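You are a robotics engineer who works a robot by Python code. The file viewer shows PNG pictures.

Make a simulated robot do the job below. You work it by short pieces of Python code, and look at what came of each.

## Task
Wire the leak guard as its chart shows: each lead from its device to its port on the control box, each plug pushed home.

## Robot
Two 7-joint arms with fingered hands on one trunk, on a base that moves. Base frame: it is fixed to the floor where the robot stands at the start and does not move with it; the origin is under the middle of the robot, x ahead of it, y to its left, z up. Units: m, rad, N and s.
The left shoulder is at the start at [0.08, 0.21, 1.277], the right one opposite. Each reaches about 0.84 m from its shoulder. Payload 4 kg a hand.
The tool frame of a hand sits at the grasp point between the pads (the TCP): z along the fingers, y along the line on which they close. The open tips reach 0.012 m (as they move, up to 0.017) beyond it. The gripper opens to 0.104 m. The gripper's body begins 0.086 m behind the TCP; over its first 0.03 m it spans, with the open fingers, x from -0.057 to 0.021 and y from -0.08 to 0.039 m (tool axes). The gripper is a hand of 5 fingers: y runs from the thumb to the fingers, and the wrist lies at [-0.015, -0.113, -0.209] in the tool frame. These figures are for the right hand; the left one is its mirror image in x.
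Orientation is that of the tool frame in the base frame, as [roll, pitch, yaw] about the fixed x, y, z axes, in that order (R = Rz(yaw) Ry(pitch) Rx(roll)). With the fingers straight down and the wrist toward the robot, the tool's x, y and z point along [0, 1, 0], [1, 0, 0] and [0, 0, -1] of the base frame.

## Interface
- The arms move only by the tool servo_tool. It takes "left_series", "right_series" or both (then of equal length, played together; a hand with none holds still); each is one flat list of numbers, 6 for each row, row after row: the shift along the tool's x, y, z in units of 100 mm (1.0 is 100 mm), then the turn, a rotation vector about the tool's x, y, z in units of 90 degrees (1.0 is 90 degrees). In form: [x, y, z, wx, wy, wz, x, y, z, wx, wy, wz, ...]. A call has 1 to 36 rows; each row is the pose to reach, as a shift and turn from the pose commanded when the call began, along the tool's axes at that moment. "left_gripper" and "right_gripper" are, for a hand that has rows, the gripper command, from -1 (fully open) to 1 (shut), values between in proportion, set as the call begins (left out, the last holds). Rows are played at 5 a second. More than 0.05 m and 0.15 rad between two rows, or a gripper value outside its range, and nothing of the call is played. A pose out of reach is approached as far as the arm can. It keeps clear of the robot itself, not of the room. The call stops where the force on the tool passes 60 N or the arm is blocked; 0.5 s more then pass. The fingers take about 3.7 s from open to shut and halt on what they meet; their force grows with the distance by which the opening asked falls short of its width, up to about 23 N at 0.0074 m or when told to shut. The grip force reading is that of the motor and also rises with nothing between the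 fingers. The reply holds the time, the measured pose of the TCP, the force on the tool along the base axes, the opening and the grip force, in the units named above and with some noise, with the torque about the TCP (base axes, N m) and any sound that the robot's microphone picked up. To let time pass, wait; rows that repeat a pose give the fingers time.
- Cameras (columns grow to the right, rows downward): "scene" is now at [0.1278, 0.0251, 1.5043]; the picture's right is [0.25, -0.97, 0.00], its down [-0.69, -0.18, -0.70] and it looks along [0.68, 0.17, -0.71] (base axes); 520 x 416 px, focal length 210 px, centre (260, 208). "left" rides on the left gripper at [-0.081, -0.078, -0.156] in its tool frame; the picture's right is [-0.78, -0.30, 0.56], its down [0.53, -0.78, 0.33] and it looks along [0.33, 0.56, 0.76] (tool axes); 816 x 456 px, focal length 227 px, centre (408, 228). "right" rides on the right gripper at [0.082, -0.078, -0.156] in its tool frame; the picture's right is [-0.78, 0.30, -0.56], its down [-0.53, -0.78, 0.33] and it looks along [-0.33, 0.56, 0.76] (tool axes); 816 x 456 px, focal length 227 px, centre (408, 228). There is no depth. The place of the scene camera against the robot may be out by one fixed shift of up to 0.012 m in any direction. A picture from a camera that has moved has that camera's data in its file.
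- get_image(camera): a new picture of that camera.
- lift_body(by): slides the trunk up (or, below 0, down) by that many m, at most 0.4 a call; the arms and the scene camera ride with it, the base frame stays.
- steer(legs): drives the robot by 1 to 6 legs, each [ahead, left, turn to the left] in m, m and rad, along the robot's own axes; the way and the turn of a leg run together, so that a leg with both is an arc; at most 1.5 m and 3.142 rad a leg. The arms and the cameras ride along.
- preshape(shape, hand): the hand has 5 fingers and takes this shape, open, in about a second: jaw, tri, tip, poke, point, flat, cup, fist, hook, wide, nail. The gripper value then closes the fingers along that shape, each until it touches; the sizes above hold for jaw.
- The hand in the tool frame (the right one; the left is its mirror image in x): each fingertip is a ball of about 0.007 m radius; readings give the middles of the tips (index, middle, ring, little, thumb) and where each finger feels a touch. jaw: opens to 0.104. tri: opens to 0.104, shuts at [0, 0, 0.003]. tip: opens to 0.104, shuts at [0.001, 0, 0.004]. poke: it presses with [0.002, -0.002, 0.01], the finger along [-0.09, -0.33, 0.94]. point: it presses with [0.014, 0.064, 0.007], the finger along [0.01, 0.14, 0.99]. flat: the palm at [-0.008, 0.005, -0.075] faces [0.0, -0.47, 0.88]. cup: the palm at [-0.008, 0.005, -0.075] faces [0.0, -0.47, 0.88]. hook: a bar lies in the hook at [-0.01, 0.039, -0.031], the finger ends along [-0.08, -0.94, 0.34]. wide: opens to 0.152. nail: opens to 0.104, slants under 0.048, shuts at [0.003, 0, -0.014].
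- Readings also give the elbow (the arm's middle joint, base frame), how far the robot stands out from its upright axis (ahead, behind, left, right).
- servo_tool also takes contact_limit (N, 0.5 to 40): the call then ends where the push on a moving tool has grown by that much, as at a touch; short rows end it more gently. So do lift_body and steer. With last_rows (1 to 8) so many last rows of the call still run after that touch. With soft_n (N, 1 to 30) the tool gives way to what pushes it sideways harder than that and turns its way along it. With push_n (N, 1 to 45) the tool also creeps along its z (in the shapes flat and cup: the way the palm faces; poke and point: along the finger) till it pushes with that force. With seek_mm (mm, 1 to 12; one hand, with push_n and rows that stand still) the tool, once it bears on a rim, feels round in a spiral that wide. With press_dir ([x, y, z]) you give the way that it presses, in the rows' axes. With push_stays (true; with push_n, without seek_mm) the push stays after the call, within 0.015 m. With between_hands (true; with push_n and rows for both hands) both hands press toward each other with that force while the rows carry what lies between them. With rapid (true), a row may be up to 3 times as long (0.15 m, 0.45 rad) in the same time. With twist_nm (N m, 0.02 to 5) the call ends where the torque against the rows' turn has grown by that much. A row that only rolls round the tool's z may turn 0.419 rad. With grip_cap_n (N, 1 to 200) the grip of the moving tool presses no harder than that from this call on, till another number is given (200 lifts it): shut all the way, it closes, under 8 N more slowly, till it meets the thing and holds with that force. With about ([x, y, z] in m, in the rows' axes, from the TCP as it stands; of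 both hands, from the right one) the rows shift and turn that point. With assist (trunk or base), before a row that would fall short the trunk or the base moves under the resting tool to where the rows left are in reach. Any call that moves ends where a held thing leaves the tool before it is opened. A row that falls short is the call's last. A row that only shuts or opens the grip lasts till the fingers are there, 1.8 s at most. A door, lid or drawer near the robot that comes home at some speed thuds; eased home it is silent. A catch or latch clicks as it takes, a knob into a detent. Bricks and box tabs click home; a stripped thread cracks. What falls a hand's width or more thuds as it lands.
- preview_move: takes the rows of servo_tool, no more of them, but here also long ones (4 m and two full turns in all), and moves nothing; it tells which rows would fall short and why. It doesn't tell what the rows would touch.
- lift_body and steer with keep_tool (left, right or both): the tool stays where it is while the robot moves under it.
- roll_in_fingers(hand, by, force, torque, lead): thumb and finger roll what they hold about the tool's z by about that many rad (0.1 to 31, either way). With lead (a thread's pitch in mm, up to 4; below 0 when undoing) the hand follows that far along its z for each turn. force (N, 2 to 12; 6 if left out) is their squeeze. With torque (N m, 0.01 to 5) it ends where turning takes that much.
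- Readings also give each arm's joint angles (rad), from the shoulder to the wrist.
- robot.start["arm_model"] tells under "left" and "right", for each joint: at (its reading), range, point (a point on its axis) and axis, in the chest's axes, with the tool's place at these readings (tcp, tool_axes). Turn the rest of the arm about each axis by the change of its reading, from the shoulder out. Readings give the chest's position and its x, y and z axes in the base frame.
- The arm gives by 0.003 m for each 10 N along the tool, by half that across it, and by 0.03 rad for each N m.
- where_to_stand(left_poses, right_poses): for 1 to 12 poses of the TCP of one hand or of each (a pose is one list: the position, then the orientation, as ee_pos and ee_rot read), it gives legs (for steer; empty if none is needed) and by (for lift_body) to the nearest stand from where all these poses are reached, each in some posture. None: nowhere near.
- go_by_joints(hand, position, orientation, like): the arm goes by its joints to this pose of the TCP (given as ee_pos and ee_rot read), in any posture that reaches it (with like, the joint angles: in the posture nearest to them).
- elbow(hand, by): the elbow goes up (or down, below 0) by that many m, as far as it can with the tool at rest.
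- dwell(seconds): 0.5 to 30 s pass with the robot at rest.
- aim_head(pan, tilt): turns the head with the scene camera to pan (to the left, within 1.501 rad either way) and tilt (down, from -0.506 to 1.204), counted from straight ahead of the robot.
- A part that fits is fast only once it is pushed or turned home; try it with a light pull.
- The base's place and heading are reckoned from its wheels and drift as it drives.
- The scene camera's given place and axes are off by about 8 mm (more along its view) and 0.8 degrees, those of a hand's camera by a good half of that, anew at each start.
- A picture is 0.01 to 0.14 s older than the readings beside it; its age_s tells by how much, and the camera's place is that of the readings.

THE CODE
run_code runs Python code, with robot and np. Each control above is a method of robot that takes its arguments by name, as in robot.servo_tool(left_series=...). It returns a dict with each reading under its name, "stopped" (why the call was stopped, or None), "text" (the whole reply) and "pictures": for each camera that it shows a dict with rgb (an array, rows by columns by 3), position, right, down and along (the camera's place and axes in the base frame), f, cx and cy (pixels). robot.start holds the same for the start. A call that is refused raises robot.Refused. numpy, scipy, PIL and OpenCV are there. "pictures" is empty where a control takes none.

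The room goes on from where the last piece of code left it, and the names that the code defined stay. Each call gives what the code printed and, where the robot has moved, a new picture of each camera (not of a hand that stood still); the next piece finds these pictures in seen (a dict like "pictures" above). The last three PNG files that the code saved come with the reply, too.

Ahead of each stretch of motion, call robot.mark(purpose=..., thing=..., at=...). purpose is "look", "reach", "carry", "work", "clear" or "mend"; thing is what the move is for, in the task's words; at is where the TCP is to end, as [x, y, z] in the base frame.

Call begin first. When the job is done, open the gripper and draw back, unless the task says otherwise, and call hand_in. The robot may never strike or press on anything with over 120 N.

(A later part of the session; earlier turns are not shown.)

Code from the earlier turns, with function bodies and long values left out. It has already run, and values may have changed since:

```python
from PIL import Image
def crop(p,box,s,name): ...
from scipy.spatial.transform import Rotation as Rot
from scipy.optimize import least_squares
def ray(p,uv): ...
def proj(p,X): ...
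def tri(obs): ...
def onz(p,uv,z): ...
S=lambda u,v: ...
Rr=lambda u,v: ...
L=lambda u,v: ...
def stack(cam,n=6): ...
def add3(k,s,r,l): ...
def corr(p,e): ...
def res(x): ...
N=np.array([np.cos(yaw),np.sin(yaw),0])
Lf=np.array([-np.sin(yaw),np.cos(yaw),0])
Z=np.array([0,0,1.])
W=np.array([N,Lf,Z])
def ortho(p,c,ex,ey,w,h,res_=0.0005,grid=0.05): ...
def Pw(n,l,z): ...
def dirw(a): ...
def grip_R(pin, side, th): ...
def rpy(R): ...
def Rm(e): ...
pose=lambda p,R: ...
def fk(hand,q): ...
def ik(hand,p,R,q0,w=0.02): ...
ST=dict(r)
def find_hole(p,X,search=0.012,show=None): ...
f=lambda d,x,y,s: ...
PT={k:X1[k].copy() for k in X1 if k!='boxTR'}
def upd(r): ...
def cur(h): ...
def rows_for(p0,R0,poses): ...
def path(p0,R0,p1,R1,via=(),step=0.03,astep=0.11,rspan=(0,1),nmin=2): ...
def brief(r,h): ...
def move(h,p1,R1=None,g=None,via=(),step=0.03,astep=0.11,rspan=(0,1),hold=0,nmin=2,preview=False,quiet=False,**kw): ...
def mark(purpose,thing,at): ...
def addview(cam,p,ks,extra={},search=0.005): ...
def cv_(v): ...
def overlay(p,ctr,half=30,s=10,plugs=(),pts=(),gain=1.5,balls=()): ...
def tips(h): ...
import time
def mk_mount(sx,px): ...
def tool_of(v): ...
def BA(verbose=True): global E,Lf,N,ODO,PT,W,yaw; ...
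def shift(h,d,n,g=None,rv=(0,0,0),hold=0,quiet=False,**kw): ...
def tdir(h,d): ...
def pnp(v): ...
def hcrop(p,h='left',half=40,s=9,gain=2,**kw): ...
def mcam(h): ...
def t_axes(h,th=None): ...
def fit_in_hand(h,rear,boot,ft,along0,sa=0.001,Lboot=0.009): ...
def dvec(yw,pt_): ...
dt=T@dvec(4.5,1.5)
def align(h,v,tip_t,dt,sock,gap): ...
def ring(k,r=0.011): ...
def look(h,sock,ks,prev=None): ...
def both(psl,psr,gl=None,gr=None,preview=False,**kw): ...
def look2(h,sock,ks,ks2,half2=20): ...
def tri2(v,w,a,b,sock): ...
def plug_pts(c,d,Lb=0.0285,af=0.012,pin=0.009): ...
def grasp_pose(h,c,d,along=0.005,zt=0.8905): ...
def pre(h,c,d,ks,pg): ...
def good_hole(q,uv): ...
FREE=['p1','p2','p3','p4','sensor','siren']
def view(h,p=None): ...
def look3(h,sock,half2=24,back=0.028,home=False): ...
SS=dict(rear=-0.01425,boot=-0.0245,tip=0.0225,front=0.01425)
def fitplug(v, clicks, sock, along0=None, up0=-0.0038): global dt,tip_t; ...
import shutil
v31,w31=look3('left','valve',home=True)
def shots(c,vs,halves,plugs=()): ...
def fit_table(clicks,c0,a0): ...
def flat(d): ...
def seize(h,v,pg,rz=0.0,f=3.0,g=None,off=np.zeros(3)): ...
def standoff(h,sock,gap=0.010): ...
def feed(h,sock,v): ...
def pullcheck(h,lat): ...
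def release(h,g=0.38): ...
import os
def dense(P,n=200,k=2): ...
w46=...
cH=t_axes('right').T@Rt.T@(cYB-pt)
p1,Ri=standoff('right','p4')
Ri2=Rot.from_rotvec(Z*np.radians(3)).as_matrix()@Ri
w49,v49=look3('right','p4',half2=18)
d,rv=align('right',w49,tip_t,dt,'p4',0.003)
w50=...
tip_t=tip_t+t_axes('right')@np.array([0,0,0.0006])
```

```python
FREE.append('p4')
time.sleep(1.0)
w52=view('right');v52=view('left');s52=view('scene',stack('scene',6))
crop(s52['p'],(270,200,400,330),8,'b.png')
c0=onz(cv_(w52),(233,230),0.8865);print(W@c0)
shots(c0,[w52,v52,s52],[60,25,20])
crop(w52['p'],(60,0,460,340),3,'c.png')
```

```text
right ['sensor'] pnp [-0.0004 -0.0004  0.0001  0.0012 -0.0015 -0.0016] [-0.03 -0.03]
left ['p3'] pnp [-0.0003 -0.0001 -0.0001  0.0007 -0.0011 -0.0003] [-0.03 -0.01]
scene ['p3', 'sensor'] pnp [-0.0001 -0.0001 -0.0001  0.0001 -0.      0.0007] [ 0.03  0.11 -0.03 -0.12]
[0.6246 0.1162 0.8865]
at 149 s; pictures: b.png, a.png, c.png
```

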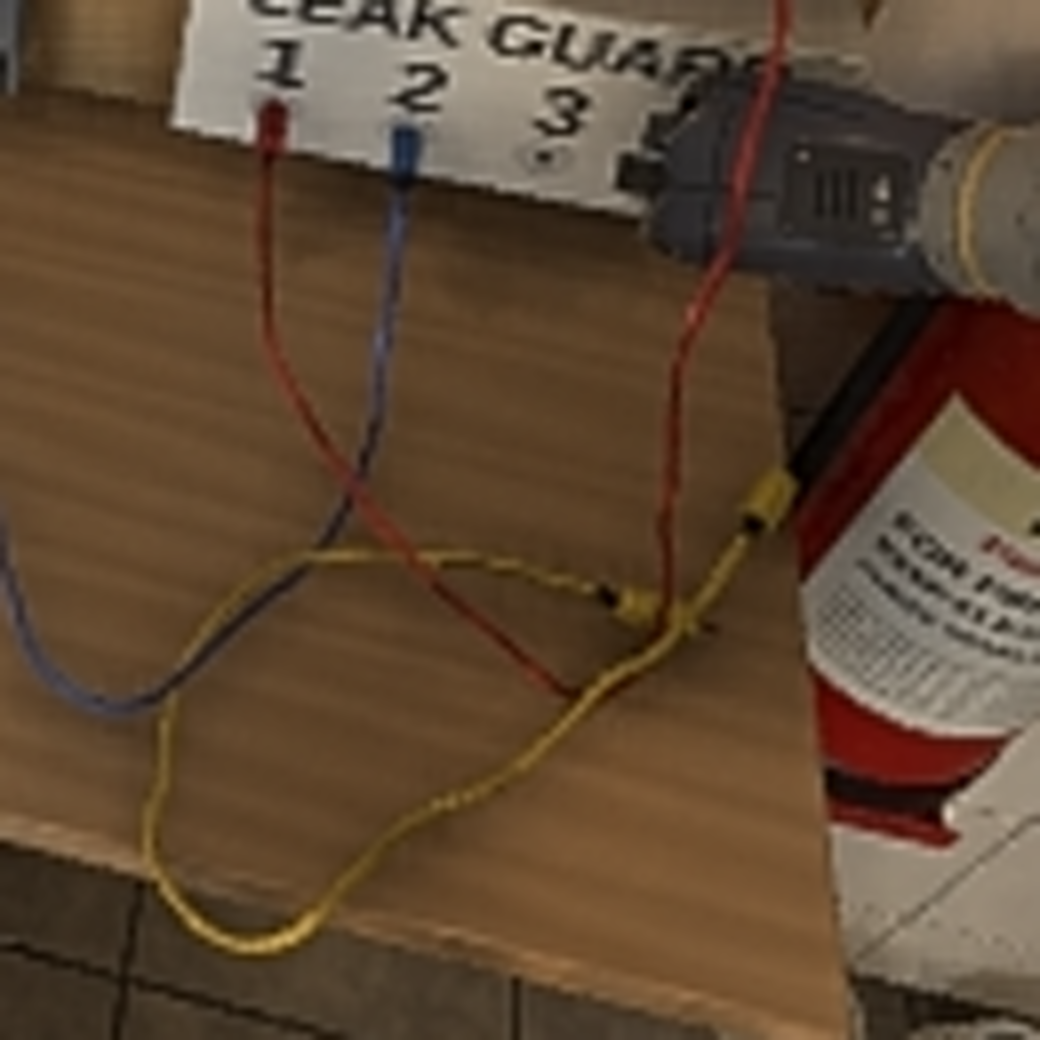

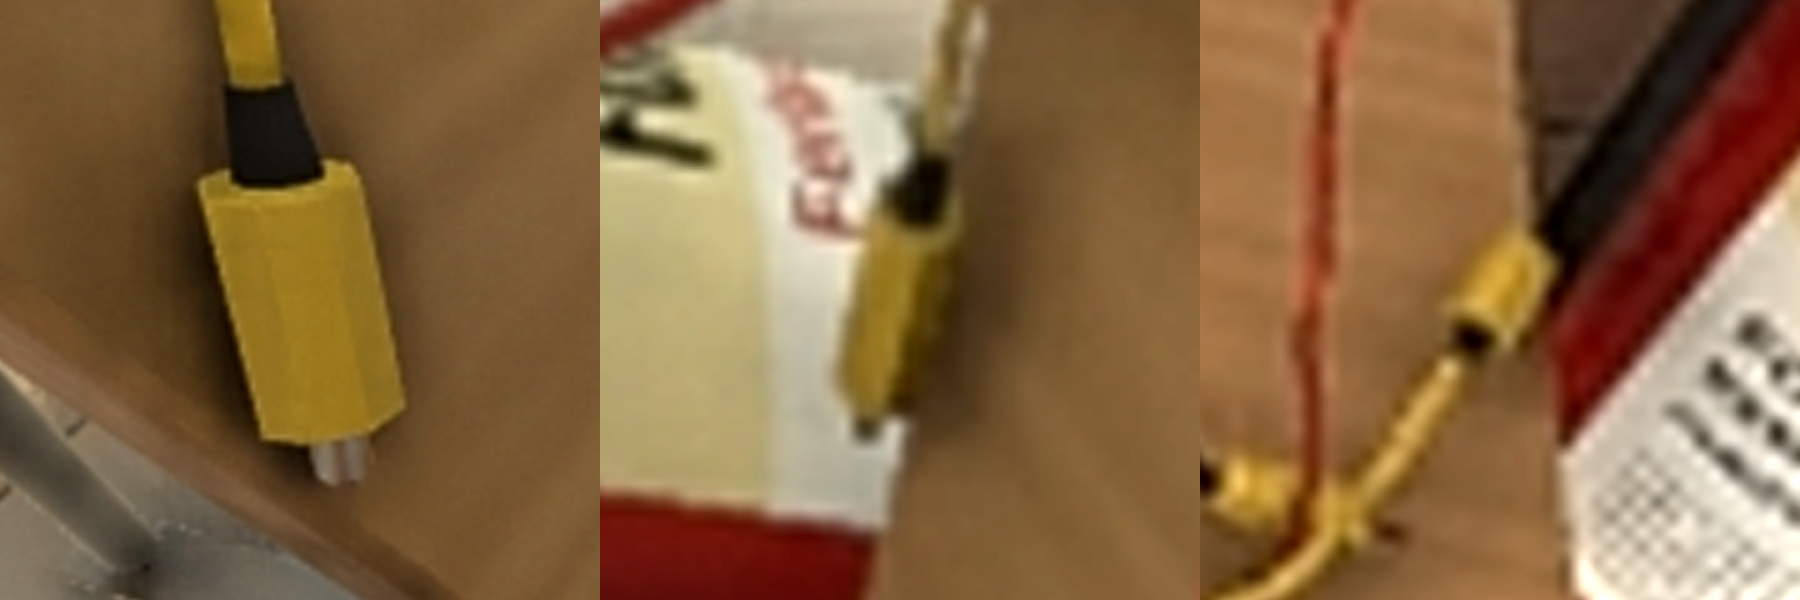

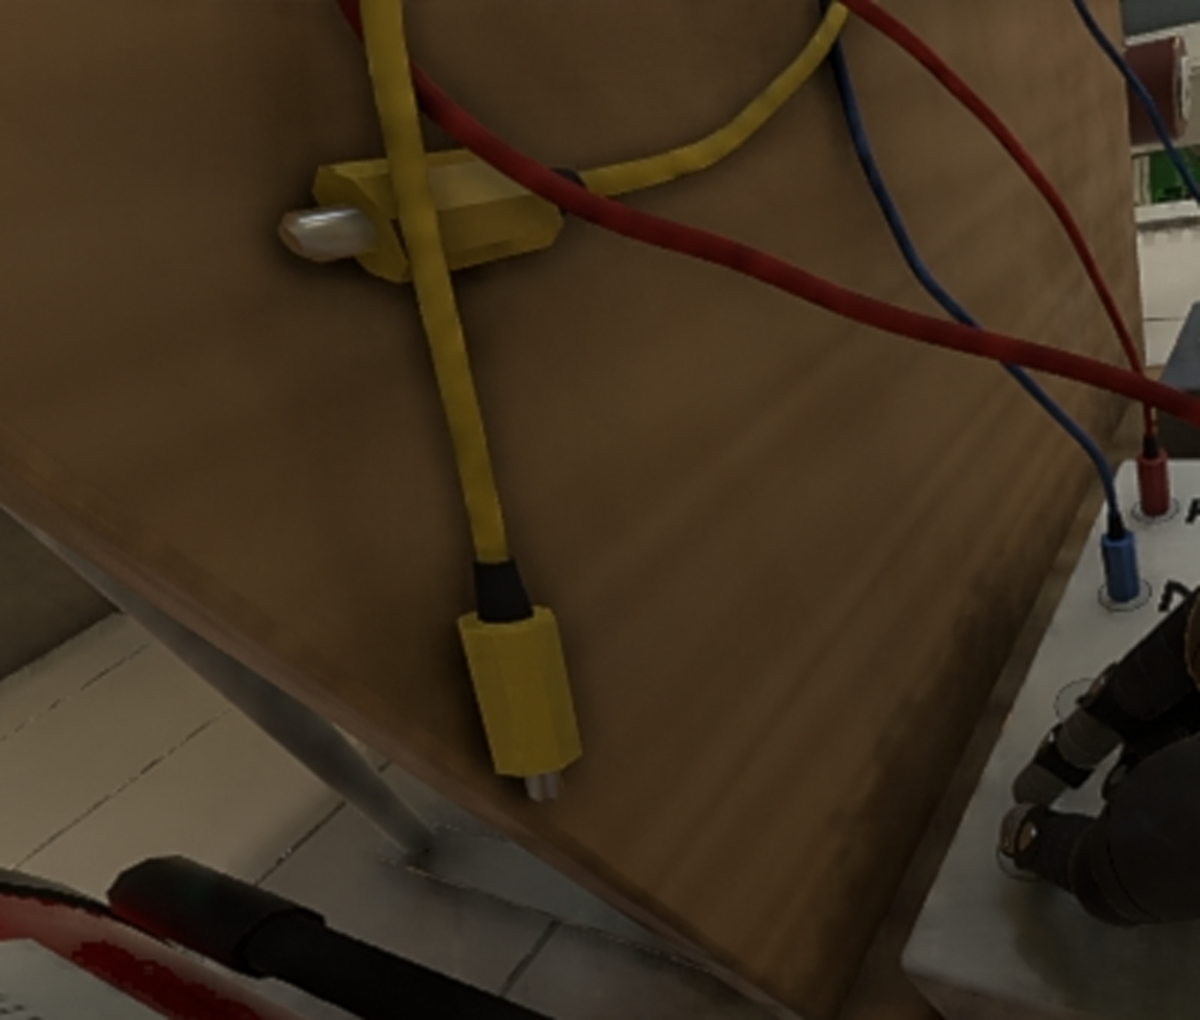

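```python
cYB,dYB=fit_table([(w52,'boot',(256,84)),(w52,'rear',(278,178)),(w52,'tip',(341,470)),(v52,'boot',(933,160)),(v52,'rear',(915,212)),(v52,'tip',(862,428)),(s52,'mid',(1500,285))],c0,-28)
print('edge',[W@onz(cv_(w52),np.array(uv)/3+[60,0],0.880) for uv in [(0,455),(350,690),(600,855)]])
TH=50
def grasp_pose(h,c,d,along=0.005,zt=0.8897,roll=3.0):
    R=grip_R(d,1,TH);R=Rot.from_rotvec(d*np.radians(roll)).as_matrix()@R   # thumb side lower
    p=c-d*along+flat(R[:,1])*0.0003;p[2]=zt;return p,R
pg,Rg=grasp_pose('right',cYB,flat(dYB),along=0.0045);print(W@pg,W@Rg[:,1])
p0=cur('right')[0];ph=pg+Z*0.018;via=[p0+Pw(-0.04,-0.005,0),pg+Z*0.06]
r=move('right',ph,Rg,via=via,rspan=(0.2,0.95),step=0.02,preview=True)
print('camera',W@(pg+Rg@mcam('right')['position']))
```

```text
[0.6249 0.1163 0.8869] [-27.8387  -8.3349] [ 0.5 -0.9  0.1  0.2  0.6  2.1  1.  -3.   1.3  0.   1.8  1.3 -0.4  1.4  0.4 -2.9]
edge [array([0.5685, 0.1008, 0.88  ]), array([0.6097, 0.102 , 0.88  ]), array([0.667 , 0.1041, 0.88  ])]
[0.6211 0.1186 0.8897] [0.4663 0.8831 0.0523]
10 every row is in reach
right fingertips at the last pose, as now bent (base frame): [[0.637, -0.037, 0.904], [0.605, -0.024, 0.943], [0.606, -0.03, 0.961], [0.606, -0.032, 0.974], [0.629, -0.047, 0.905]]
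camera [0.4265 0.1266 0.9252]
at 149 s; pictures: scene
```

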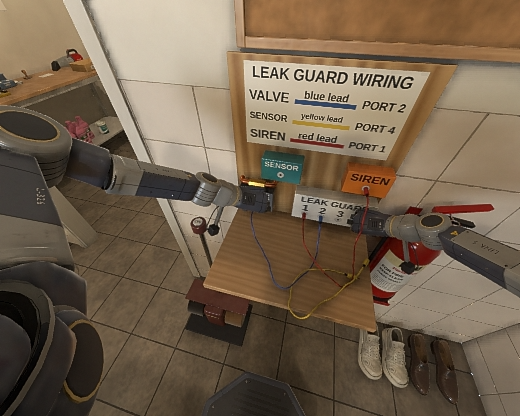

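```python
def fit_table(clicks,c0,a0):
    def get(x):return W.T@x[:3],W.T@dvec(*np.degrees(x[3:]))
    def f(x):
        C,D=get(x);r=[]
        for w,kind,uv in clicks:
            uv=np.array(w['o'])+(np.array(uv)-[w['xo'],0])/w['s'];q=cv_(w)
            r+=list((proj(q,C+D*dict(SS,mid=0)[kind])-uv)/0.7)
        return np.array(r+[(x[2]-0.8865-0.0135*np.sqrt(x[4]**2+1e-4))/0.001,x[4]/0.2])
    s=least_squares(f,list(W@c0)+[np.radians(a0),-0.02],x_scale=[.001]*3+[.05]*2);print(s.x[:3],np.degrees(s.x[3:]),np.round(s.fun,1));return get(s.x)
cYB,dYB=fit_table([(w52,'boot',(256,84)),(w52,'rear',(278,178)),(w52,'tip',(341,470)),(v52,'boot',(933,160)),(v52,'rear',(915,212)),(v52,'tip',(862,428)),(s52,'mid',(1500,285))],c0,-28)
TH=46
pg,Rg=grasp_pose('right',cYB,flat(dYB),along=0.0045,zt=0.8902,roll=2.0);ph=pg+Z*0.018;via=[p0+Pw(-0.04,-0.005,0),pg+Z*0.06]
mark('mend','yellow lead, pick up the dropped plug',pg)
r=move('right',ph,Rg,g=0.42,via=via,rspan=(0.2,0.95),step=0.018,hold=1)
w53=view('right');v53=view('left');s53=view('scene')
shots(cYB,[w53,v53,s53],[30,25,20],[(cYB,dYB)])
```

```text
[0.6247 0.1162 0.8873] [-27.7188  -8.5293] [ 0.5 -0.7  0.2  0.1  0.5  1.6  0.3 -2.5  0.6 -0.3  1.   0.7 -0.1  1.  -1.2 -0.7]
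clock: 151.5
right_ee_pos: [0.6313, -0.0403, 0.9076]
right_ee_rot: [3.094, 0.804, 2.375]
right_force: [0.1, 0.4, 0.1]
right_moment: [0.03, -0.01, -0.02]
right_width: 0.0295
right_grip_force: 0.1
right_shape: tip
right_fingertips: [[0.0, 0.0236, 0.0057], [-0.0082, -0.0042, -0.0471], [-0.025, -0.0067, -0.0552], [-0.037, -0.0081, -0.0623], [0.0008, -0.0227, 0.0025]]
right_joint angles: [1.021, 1.393, -2.299, 1.676, -0.457, -0.428, 0.986]
right_elbow: [0.2601, -0.1817, 1.2448]
right joints allow a turn about the tool's z of: [3.665, -0.524]
robot x, y, heading: [0.1575, 0.334, -0.246]
chest position: [0.161, 0.329, 1.2858]
panel pos [0.6214 0.1182 0.9076] F [-0.0028  0.4123  0.1   ] stopped None
right ['sensor'] pnp [-0.0002  0.0002  0.0003 -0.0014 -0.0015  0.0001] [-0.01  0.01]
left ['p3', 'p4'] pnp [-0.0003 -0.0001 -0.0001  0.0008 -0.0014 -0.0005] [ 0.01  0.02 -0.04 -0.03]
scene ['p3', 'sensor', 'p4'] pnp [-0.     -0.0001 -0.0001  0.0003  0.0001 -0.0001] [ 0.03  0.2  -0.05 -0.06  0.01 -0.1 ]
at 151 s; pictures: scene, right, a.png
```

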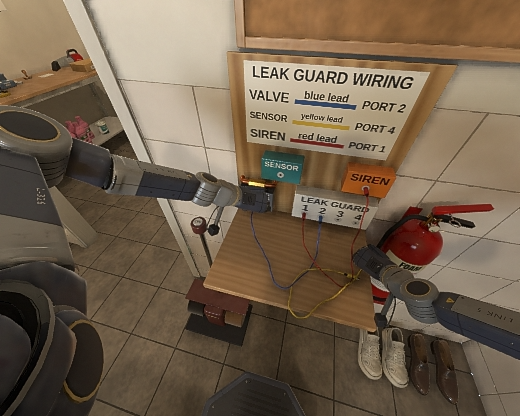

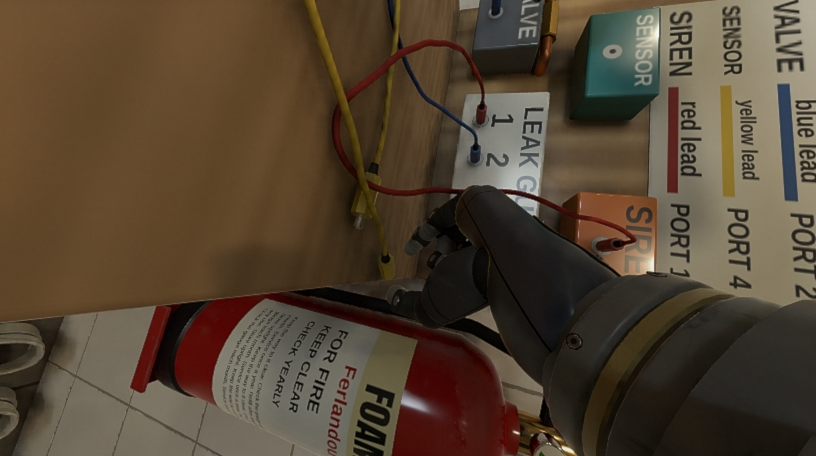

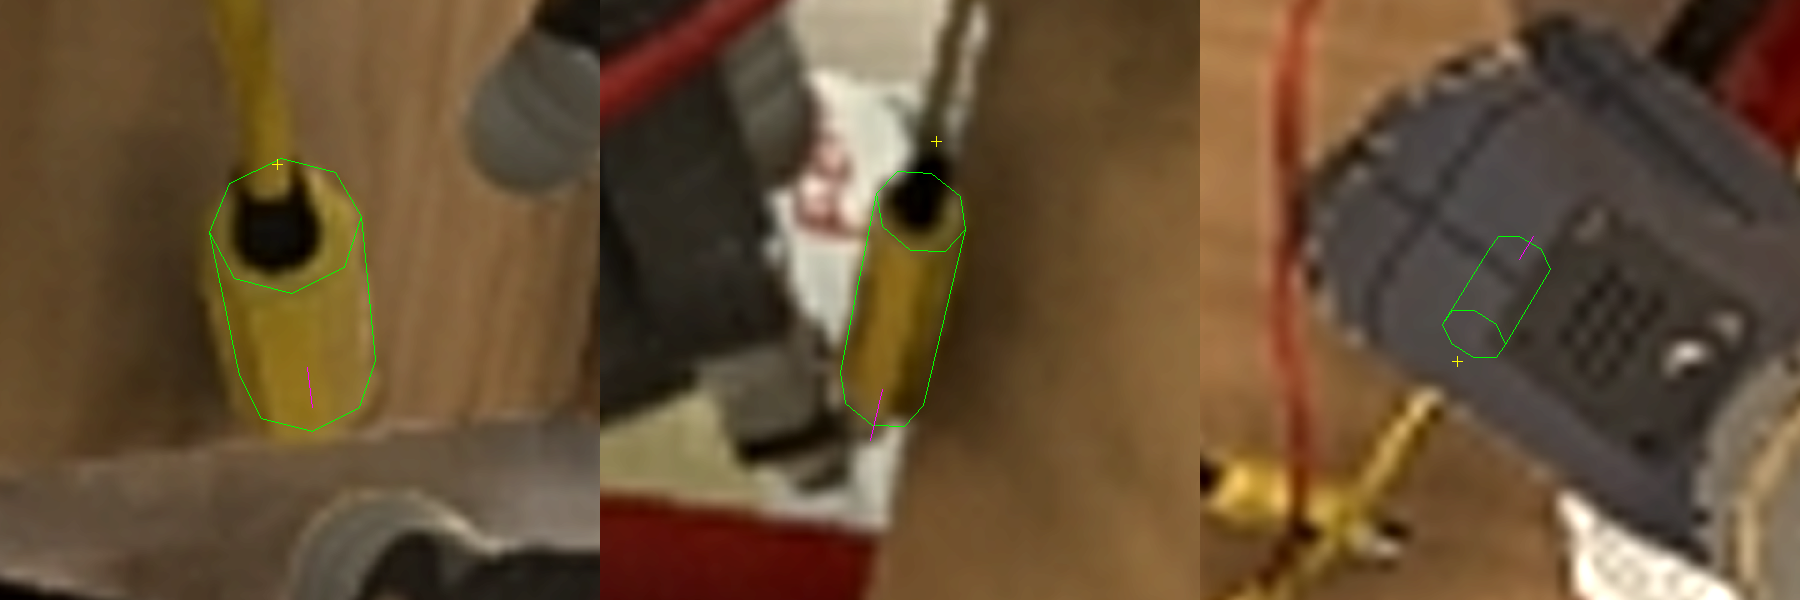

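```python
def seize(h,v,pg,rz=0.0,f=4.0,g=None,off=np.zeros(3)):
    pt,Rt=tool_of(v)
    r=shift(h,pg+off-pt+Z*0.0015,4,g=g,rv=Z*np.radians(rz),quiet=True,contact_limit=4.0);print(r['stopped'])
    r=shift(h,[0,0,0],4,push_n=f,press_dir=tdir(h,-Z),quiet=True);print(W@cur(h)[0],r[h+'_force'],r[h+'_moment'],r.get(h+'_touch'),r[h+'_width'])
    if cur(h)[0][2]<0.894: r=shift(h,-off*0.8,2,g=1.0,hold=4,push_n=f,press_dir=tdir(h,-Z))
    w=view(h);a,w['o']=hcrop(w['p'],h,half=25,s=14,gain=2.2);w['s']=14
    Image.fromarray(a).save('a.png');return w
w54=seize('right',w53,pg+Pw(0,-0.0008,0),rz=0)
pt,Rt=tool_of(w54);cH=t_axes('right').T@Rt.T@(cYB-pt);print(cH)
v54=view('left');Image.fromarray(overlay(cv_(v54),cYB,25,12,[(cYB,dYB)],gain=2)[0]).save('b.png')
```

```text
None
[0.6226 0.1188 0.8888] [0.5, 0.6, 3.3] [0.03, -0.05, 0.02] [[0.002, 0.0246, 0.0117], None, None, None, [0.0056, -0.02, 0.005]] 0.0324
clock: 155.8
right_ee_pos: [0.6328, -0.0406, 0.8909]
right_ee_rot: [3.094, 0.805, 2.374]
right_force: [-0.8, -0.7, 3.2]
right_mean force: [0.2, -1.48, 5.04]
right_moment: [0.01, -0.05, 0.0]
right_width: 0.0118
right_grip_force: 23.0
right_shape: tip
right_fingertips: [[0.0025, 0.0094, 0.0033], [-0.0082, -0.0029, -0.0578], [-0.0254, -0.0059, -0.0642], [-0.0375, -0.0064, -0.0699], [-0.0046, -0.0123, 0.0012]]
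right_touch: [[0.0016, 0.0058, 0.0032], -, -, -, [-0.0045, -0.0067, 0.0011]]
right_joint angles: [1.019, 1.34, -2.304, 1.628, -0.515, -0.421, 1.007]
right_elbow: [0.2597, -0.181, 1.2302]
right joints allow a turn about the tool's z of: [3.491, -0.524]
robot x, y, heading: [0.1575, 0.3341, -0.246]
chest position: [0.16, 0.3294, 1.2852]
panel pos [0.623  0.1183 0.8909] F [-0.6004 -0.8772  3.2   ] stopped None
right ['sensor'] pnp [-0.0002  0.0001  0.0003 -0.001  -0.0016 -0.0002] [-0.02  0.01]
[ 0.0036 -0.0014 -0.0028]
left ['p3', 'p4'] pnp [-0.0003 -0.0001 -0.0001  0.0008 -0.0013 -0.0005] [ 0.03  0.03 -0.06 -0.05]
at 156 s; pictures: scene, right, a.png, b.png
```

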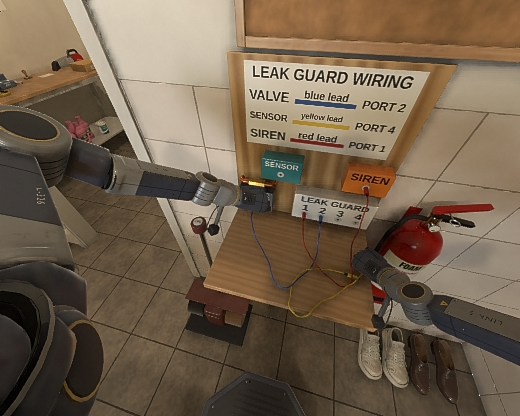

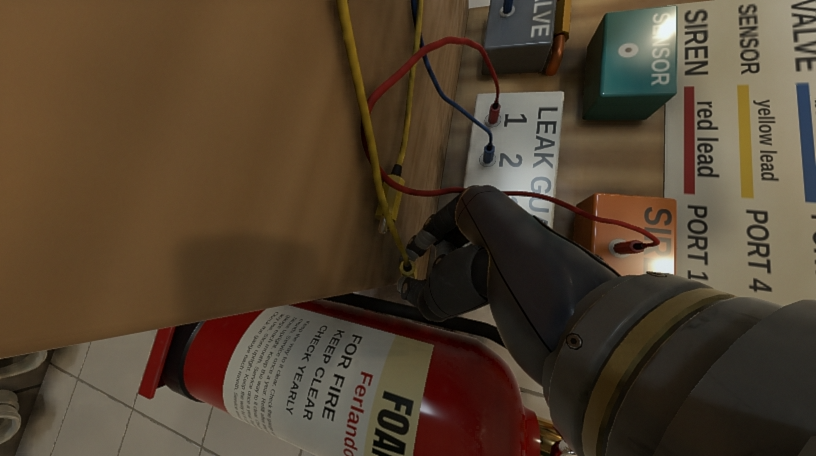

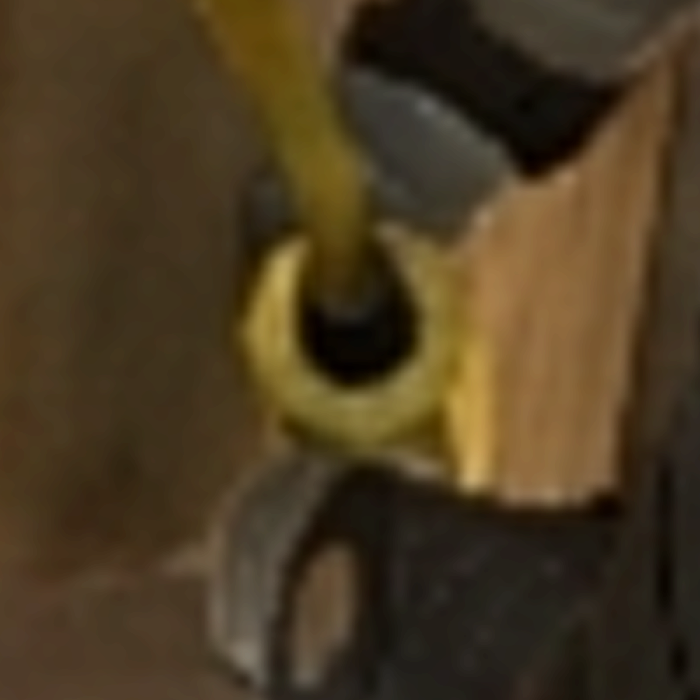

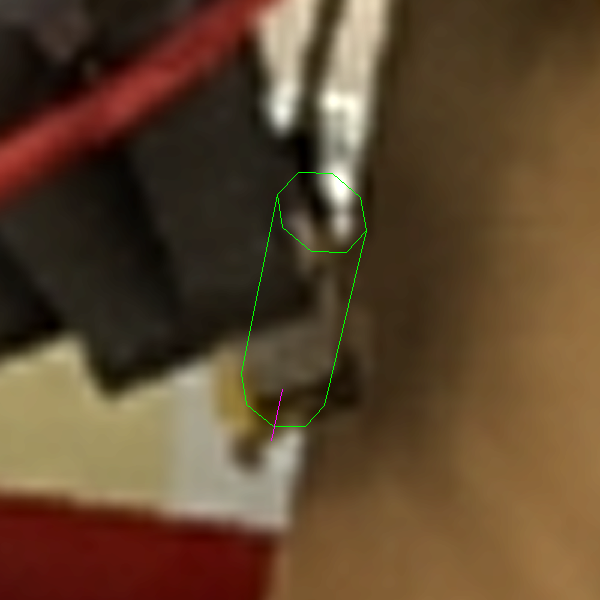

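```python
mark('carry','yellow lead, first plug to port 4',PT['p4']-N*0.02)
r=shift('right',Pw(0.002,0.006,0.016),3,hold=2)
w55=view('right');v55=view('left');pt,Rt=tool_of(w55)
a,w55['o']=overlay(cv_(w55),pt,30,12,gain=2.2);w55['s']=12;b,v55['o']=overlay(cv_(v55),pt,24,15,gain=2);v55['s']=15
Image.fromarray(np.hstack([a,b])).save('a.png')
```

```text
clock: 156.9
right_ee_pos: [0.6361, -0.0342, 0.9069]
right_ee_rot: [3.097, 0.805, 2.376]
right_force: [0.0, -0.8, -0.2]
right_mean force: [-0.11, -0.3, -0.03]
right_moment: [-0.02, -0.02, 0.0]
right_width: 0.0095
right_grip_force: 10.8
right_shape: tip
right_fingertips: [[0.0009, 0.0112, 0.0038], [-0.0076, -0.0021, -0.0594], [-0.0258, -0.0043, -0.0655], [-0.0366, -0.0047, -0.071], [-0.0017, -0.0123, 0.0031]]
right_touch: [[0.0004, 0.0077, 0.0024], -, -, -, [-0.0031, -0.0071, 0.0032]]
right_joint angles: [0.988, 1.395, -2.302, 1.667, -0.445, -0.445, 0.997]
right_elbow: [0.2702, -0.1797, 1.2467]
right joints allow a turn about the tool's z of: [3.491, -0.524]
robot x, y, heading: [0.1575, 0.334, -0.246]
chest position: [0.1607, 0.3293, 1.2852]
panel pos [0.6246 0.1253 0.9069] F [ 0.1993 -0.7748 -0.2   ] stopped None
right ['sensor'] pnp [-0.0002  0.0001  0.0002 -0.0006 -0.0011 -0.0002] [-0.01  0.  ]
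left ['p3', 'p4'] pnp [-0.0003 -0.0001 -0.0001  0.0007 -0.0013 -0.0005] [ 0.01 -0.   -0.04 -0.01]
at 157 s; pictures: scene, right, a.png
```

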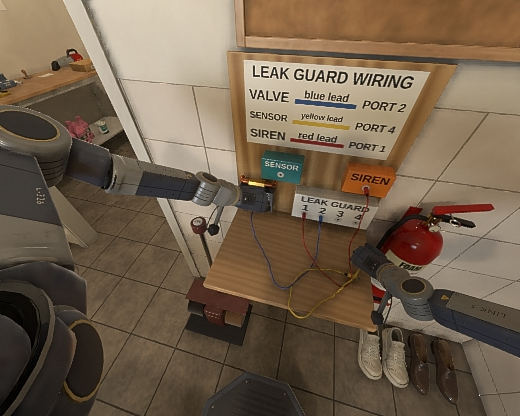

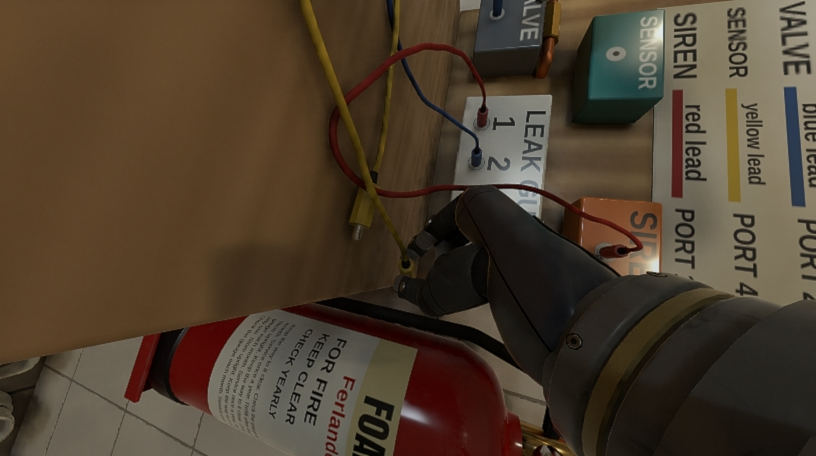

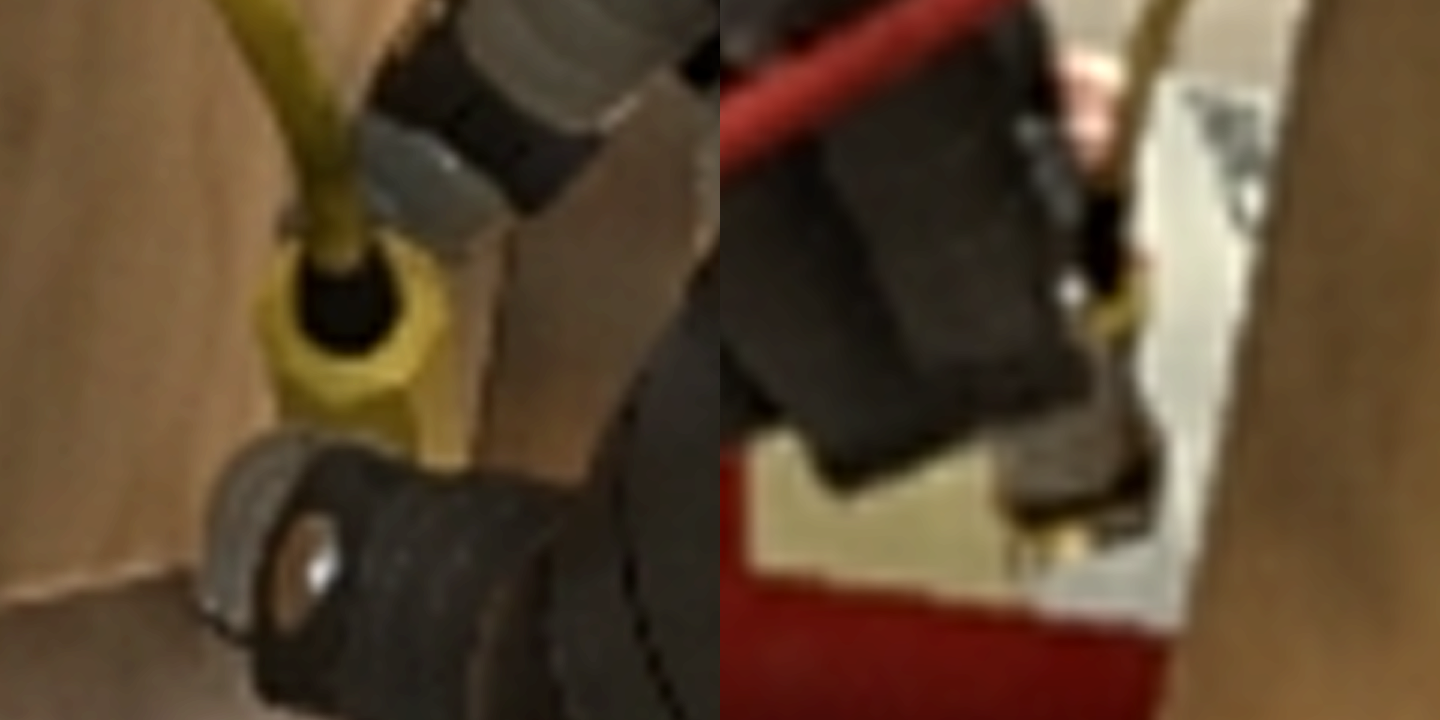

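```python
fitplug(w55,[(w55,'rear',(353,318),0),(w55,'boot',(337,245),0),(w55,'edge',(470,455),0),(w55,'edge',(277,415),0),(v55,'boot',(1113,195),720),(v55,'rear',(1098,280),720)],'p4',cH[0]+0.001,up0=-0.0015);os.remove('b.png')
p1,Ri=standoff('right','p4');p0=cur('right')[0]
via=[p0+Pw(0.005,0.008,0.035),p1-N*0.035]
r=move('right',p1,Ri,via=via,step=0.018,hold=1)
w56,v56=look3('right','p4',half2=18)
```

```text
centre [ 0.0059 -0.0004 -0.    ] yaw,pitch [ 2.5151 -4.0163] +- [1.4252 0.8669] tip [ 0.0291  0.0007 -0.0017] res [-0.4 -0.9 -0.   0.4  1.   1.   1.  -0.7 -0.5  0.5 -0.6  2.1  0.2 -0.4  1.3]
tip-sock [-0.0874 -0.048  -0.0441] dir [ 0.9036 -0.4231 -0.0671]
clock: 158.9
right_ee_pos: [0.7169, -0.018, 0.9469]
right_ee_rot: [3.134, 0.84, 2.857]
right_force: [0.1, 0.2, -0.2]
right_moment: [0.01, 0.04, 0.0]
right_width: 0.0095
right_grip_force: 10.5
right_shape: tip
right_fingertips: [[0.0009, 0.0112, 0.0038], [-0.0076, -0.0021, -0.0594], [-0.0258, -0.0043, -0.0655], [-0.0366, -0.0047, -0.071], [-0.0017, -0.0123, 0.0031]]
right_touch: [[0.0003, 0.0075, 0.003], -, -, -, [-0.0027, -0.0076, 0.003]]
right_joint angles: [0.92, 1.344, -1.984, 1.326, -0.616, 0.26, 0.843]
right_elbow: [0.2837, -0.1698, 1.2247]
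right joints allow a turn about the tool's z of: [1.396, -3.84]
robot x, y, heading: [0.1575, 0.334, -0.246]
chest position: [0.1609, 0.3292, 1.2852]
panel pos [0.6988 0.1612 0.9469] F [ 0.047   0.2186 -0.2   ] stopped None
right ['sensor'] pnp [-0.0004 -0.0005  0.0001  0.0014 -0.0015 -0.0017] [-0.03 -0.04]
left ['p3', 'p4'] pnp [-0.0003 -0.0001 -0.0001  0.0007 -0.0013 -0.0005] [ 0.02  0.   -0.05 -0.02]
tool [0.6997 0.1622 0.9455]
at 159 s; pictures: scene, right, a.png
```

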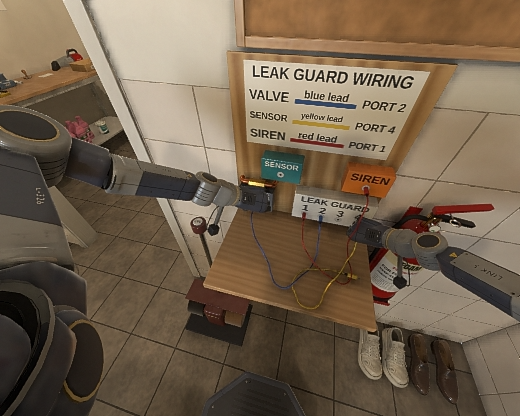

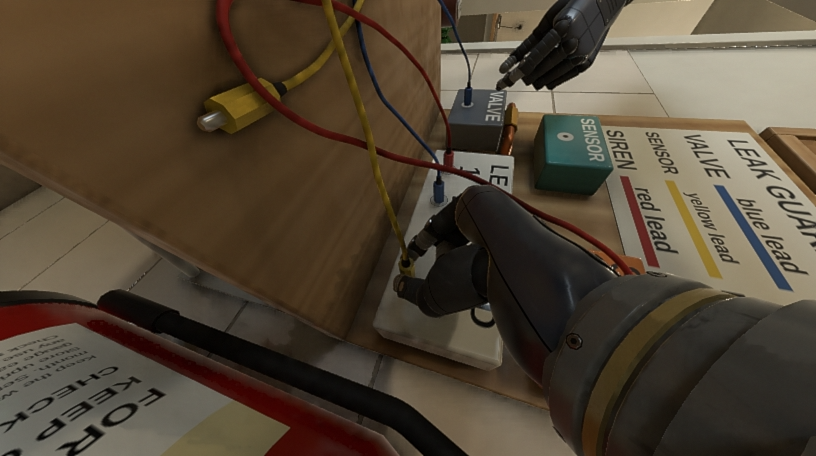

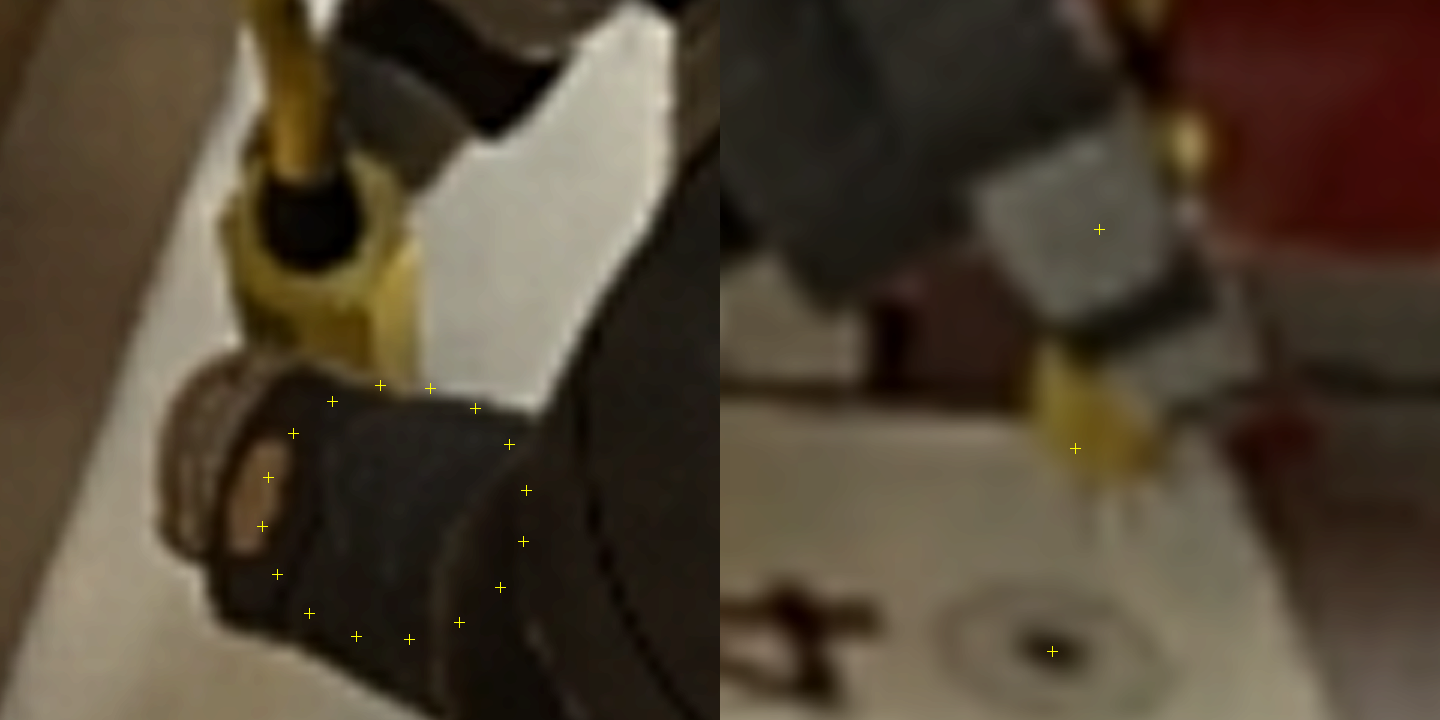

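```python
cc=PT['p4']+Pw(0.0008,-0.005,0.01)
ims=[np.clip(ortho(cv_(w),cc,-Lf,-Z,0.11,0.11,0.0002)*1.7,0,255).astype(np.uint8) for w in (w31,w46,w56)]
for im in ims:
    for k in range(0,550,50):im[k,::6]=255;im[::6,k]=255
Image.fromarray(np.hstack(ims)).save('a.png')
fitplug(w56,[(w56,'rear',(314,232),0),(w56,'boot',(298,160),0),(w56,'edge',(422,375),0),(w56,'edge',(247,335),0),(v56,'boot',(1145,28),720),(v56,'front',(1105,452),720),(v56,'tip',(1103,538),720)],'p4',0.0055,up0=-0.0005)
```

```text
centre [ 0.0052 -0.0002 -0.0004] yaw,pitch [ 1.0142 -4.3472] +- [1.0081 0.5698] tip [ 0.0285  0.0002 -0.0022] res [-0.5 -0.4  0.4 -0.4  0.1 -1.3 -1.1 -0.9 -0.4  1.  -1.1  0.9 -0.2  0.3  0.1 -0.4 -0.3]
tip-sock [-0.0103  0.0004 -0.0029] dir [ 0.9992 -0.0089 -0.0382]
at 159 s; pictures: a.png, b.png
```

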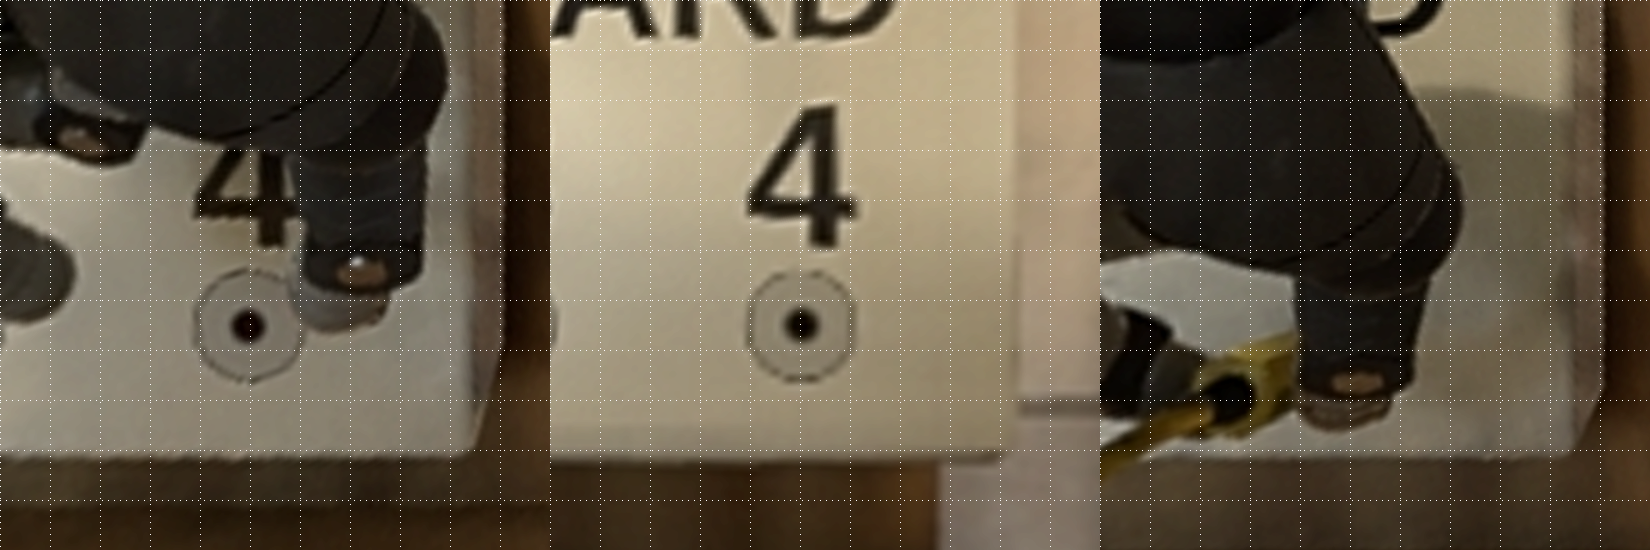

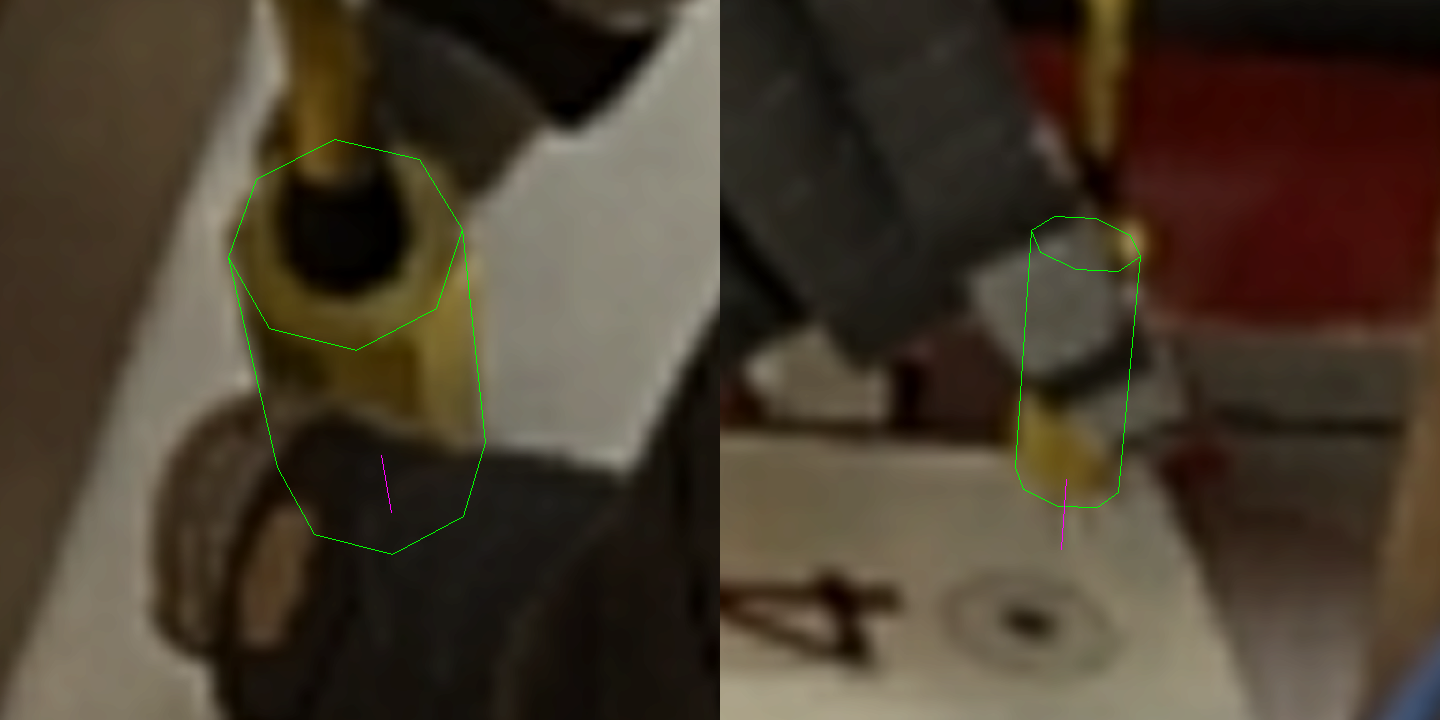

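```python
dt=t_axes('right')@dvec(1.0,-3.2);tip_t=tip_t+t_axes('right')@np.array([0,0,0.0004])
d,rv=align('right',w56,tip_t,dt,'p4',0.003);print(W@d,np.degrees(W@rv))
r=shift('right',d,3,rv=rv,hold=1,quiet=True)
FREE.remove('p4')
w57,v57=look3('right','p4',half2=18);shutil.move('a.png','b.png');pt,Rt=tool_of(w57);e=W@(pt+Rt@tip_t-PT['p4']);print('tip-sock',e)
if np.abs(e[1:]).max()<0.0015:
    mark('work','yellow lead, push the plug home in port 4',cur('right')[0]+N*0.012)
    w58,e=feed('right','p4',w57);print(ST['right_touch'])
    w58,v58=look3('right','p4',home=True,half2=18)
```

```text
[ 0.0073 -0.0007  0.002 ] [-0.     -1.0445  0.5277]
right ['sensor'] pnp [-0.0003  0.0001  0.0003 -0.0006 -0.0019 -0.0002] [-0.03  0.01]
left ['p3'] pnp [-0.0003 -0.0001 -0.0001  0.0007 -0.0011 -0.0003] [-0.03 -0.01]
tool [0.7071 0.1602 0.9482]
tip-sock [-0.0029 -0.0015  0.0009]
right ['sensor'] pnp [-0.      0.0005  0.0002 -0.0025 -0.0007  0.001 ] [-0.    0.04]
fed: tip-sock [ 0.0031 -0.0005 -0.0013] F [-0.3569 -1.0211  0.2   ] 20.5 stopped in row 6 (right hand): the force on the tool changed by as much as was asked; the commanded pose now lies on the row's line, as far along as the tool got
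[[0.0, 0.0071, 0.0036], None, None, None, [-0.0018, -0.0072, 0.0017]]
right ['sensor'] pnp [-0.      0.0005  0.0002 -0.0025 -0.0007  0.001 ] [-0.    0.04]
left ['p3'] pnp [-0.0002 -0.0001 -0.0001  0.0007 -0.0011 -0.0003] [-0.03 -0.01]
tool [0.7131 0.1612 0.946 ]
at 162 s; pictures: scene, right, b.png, a.png
```

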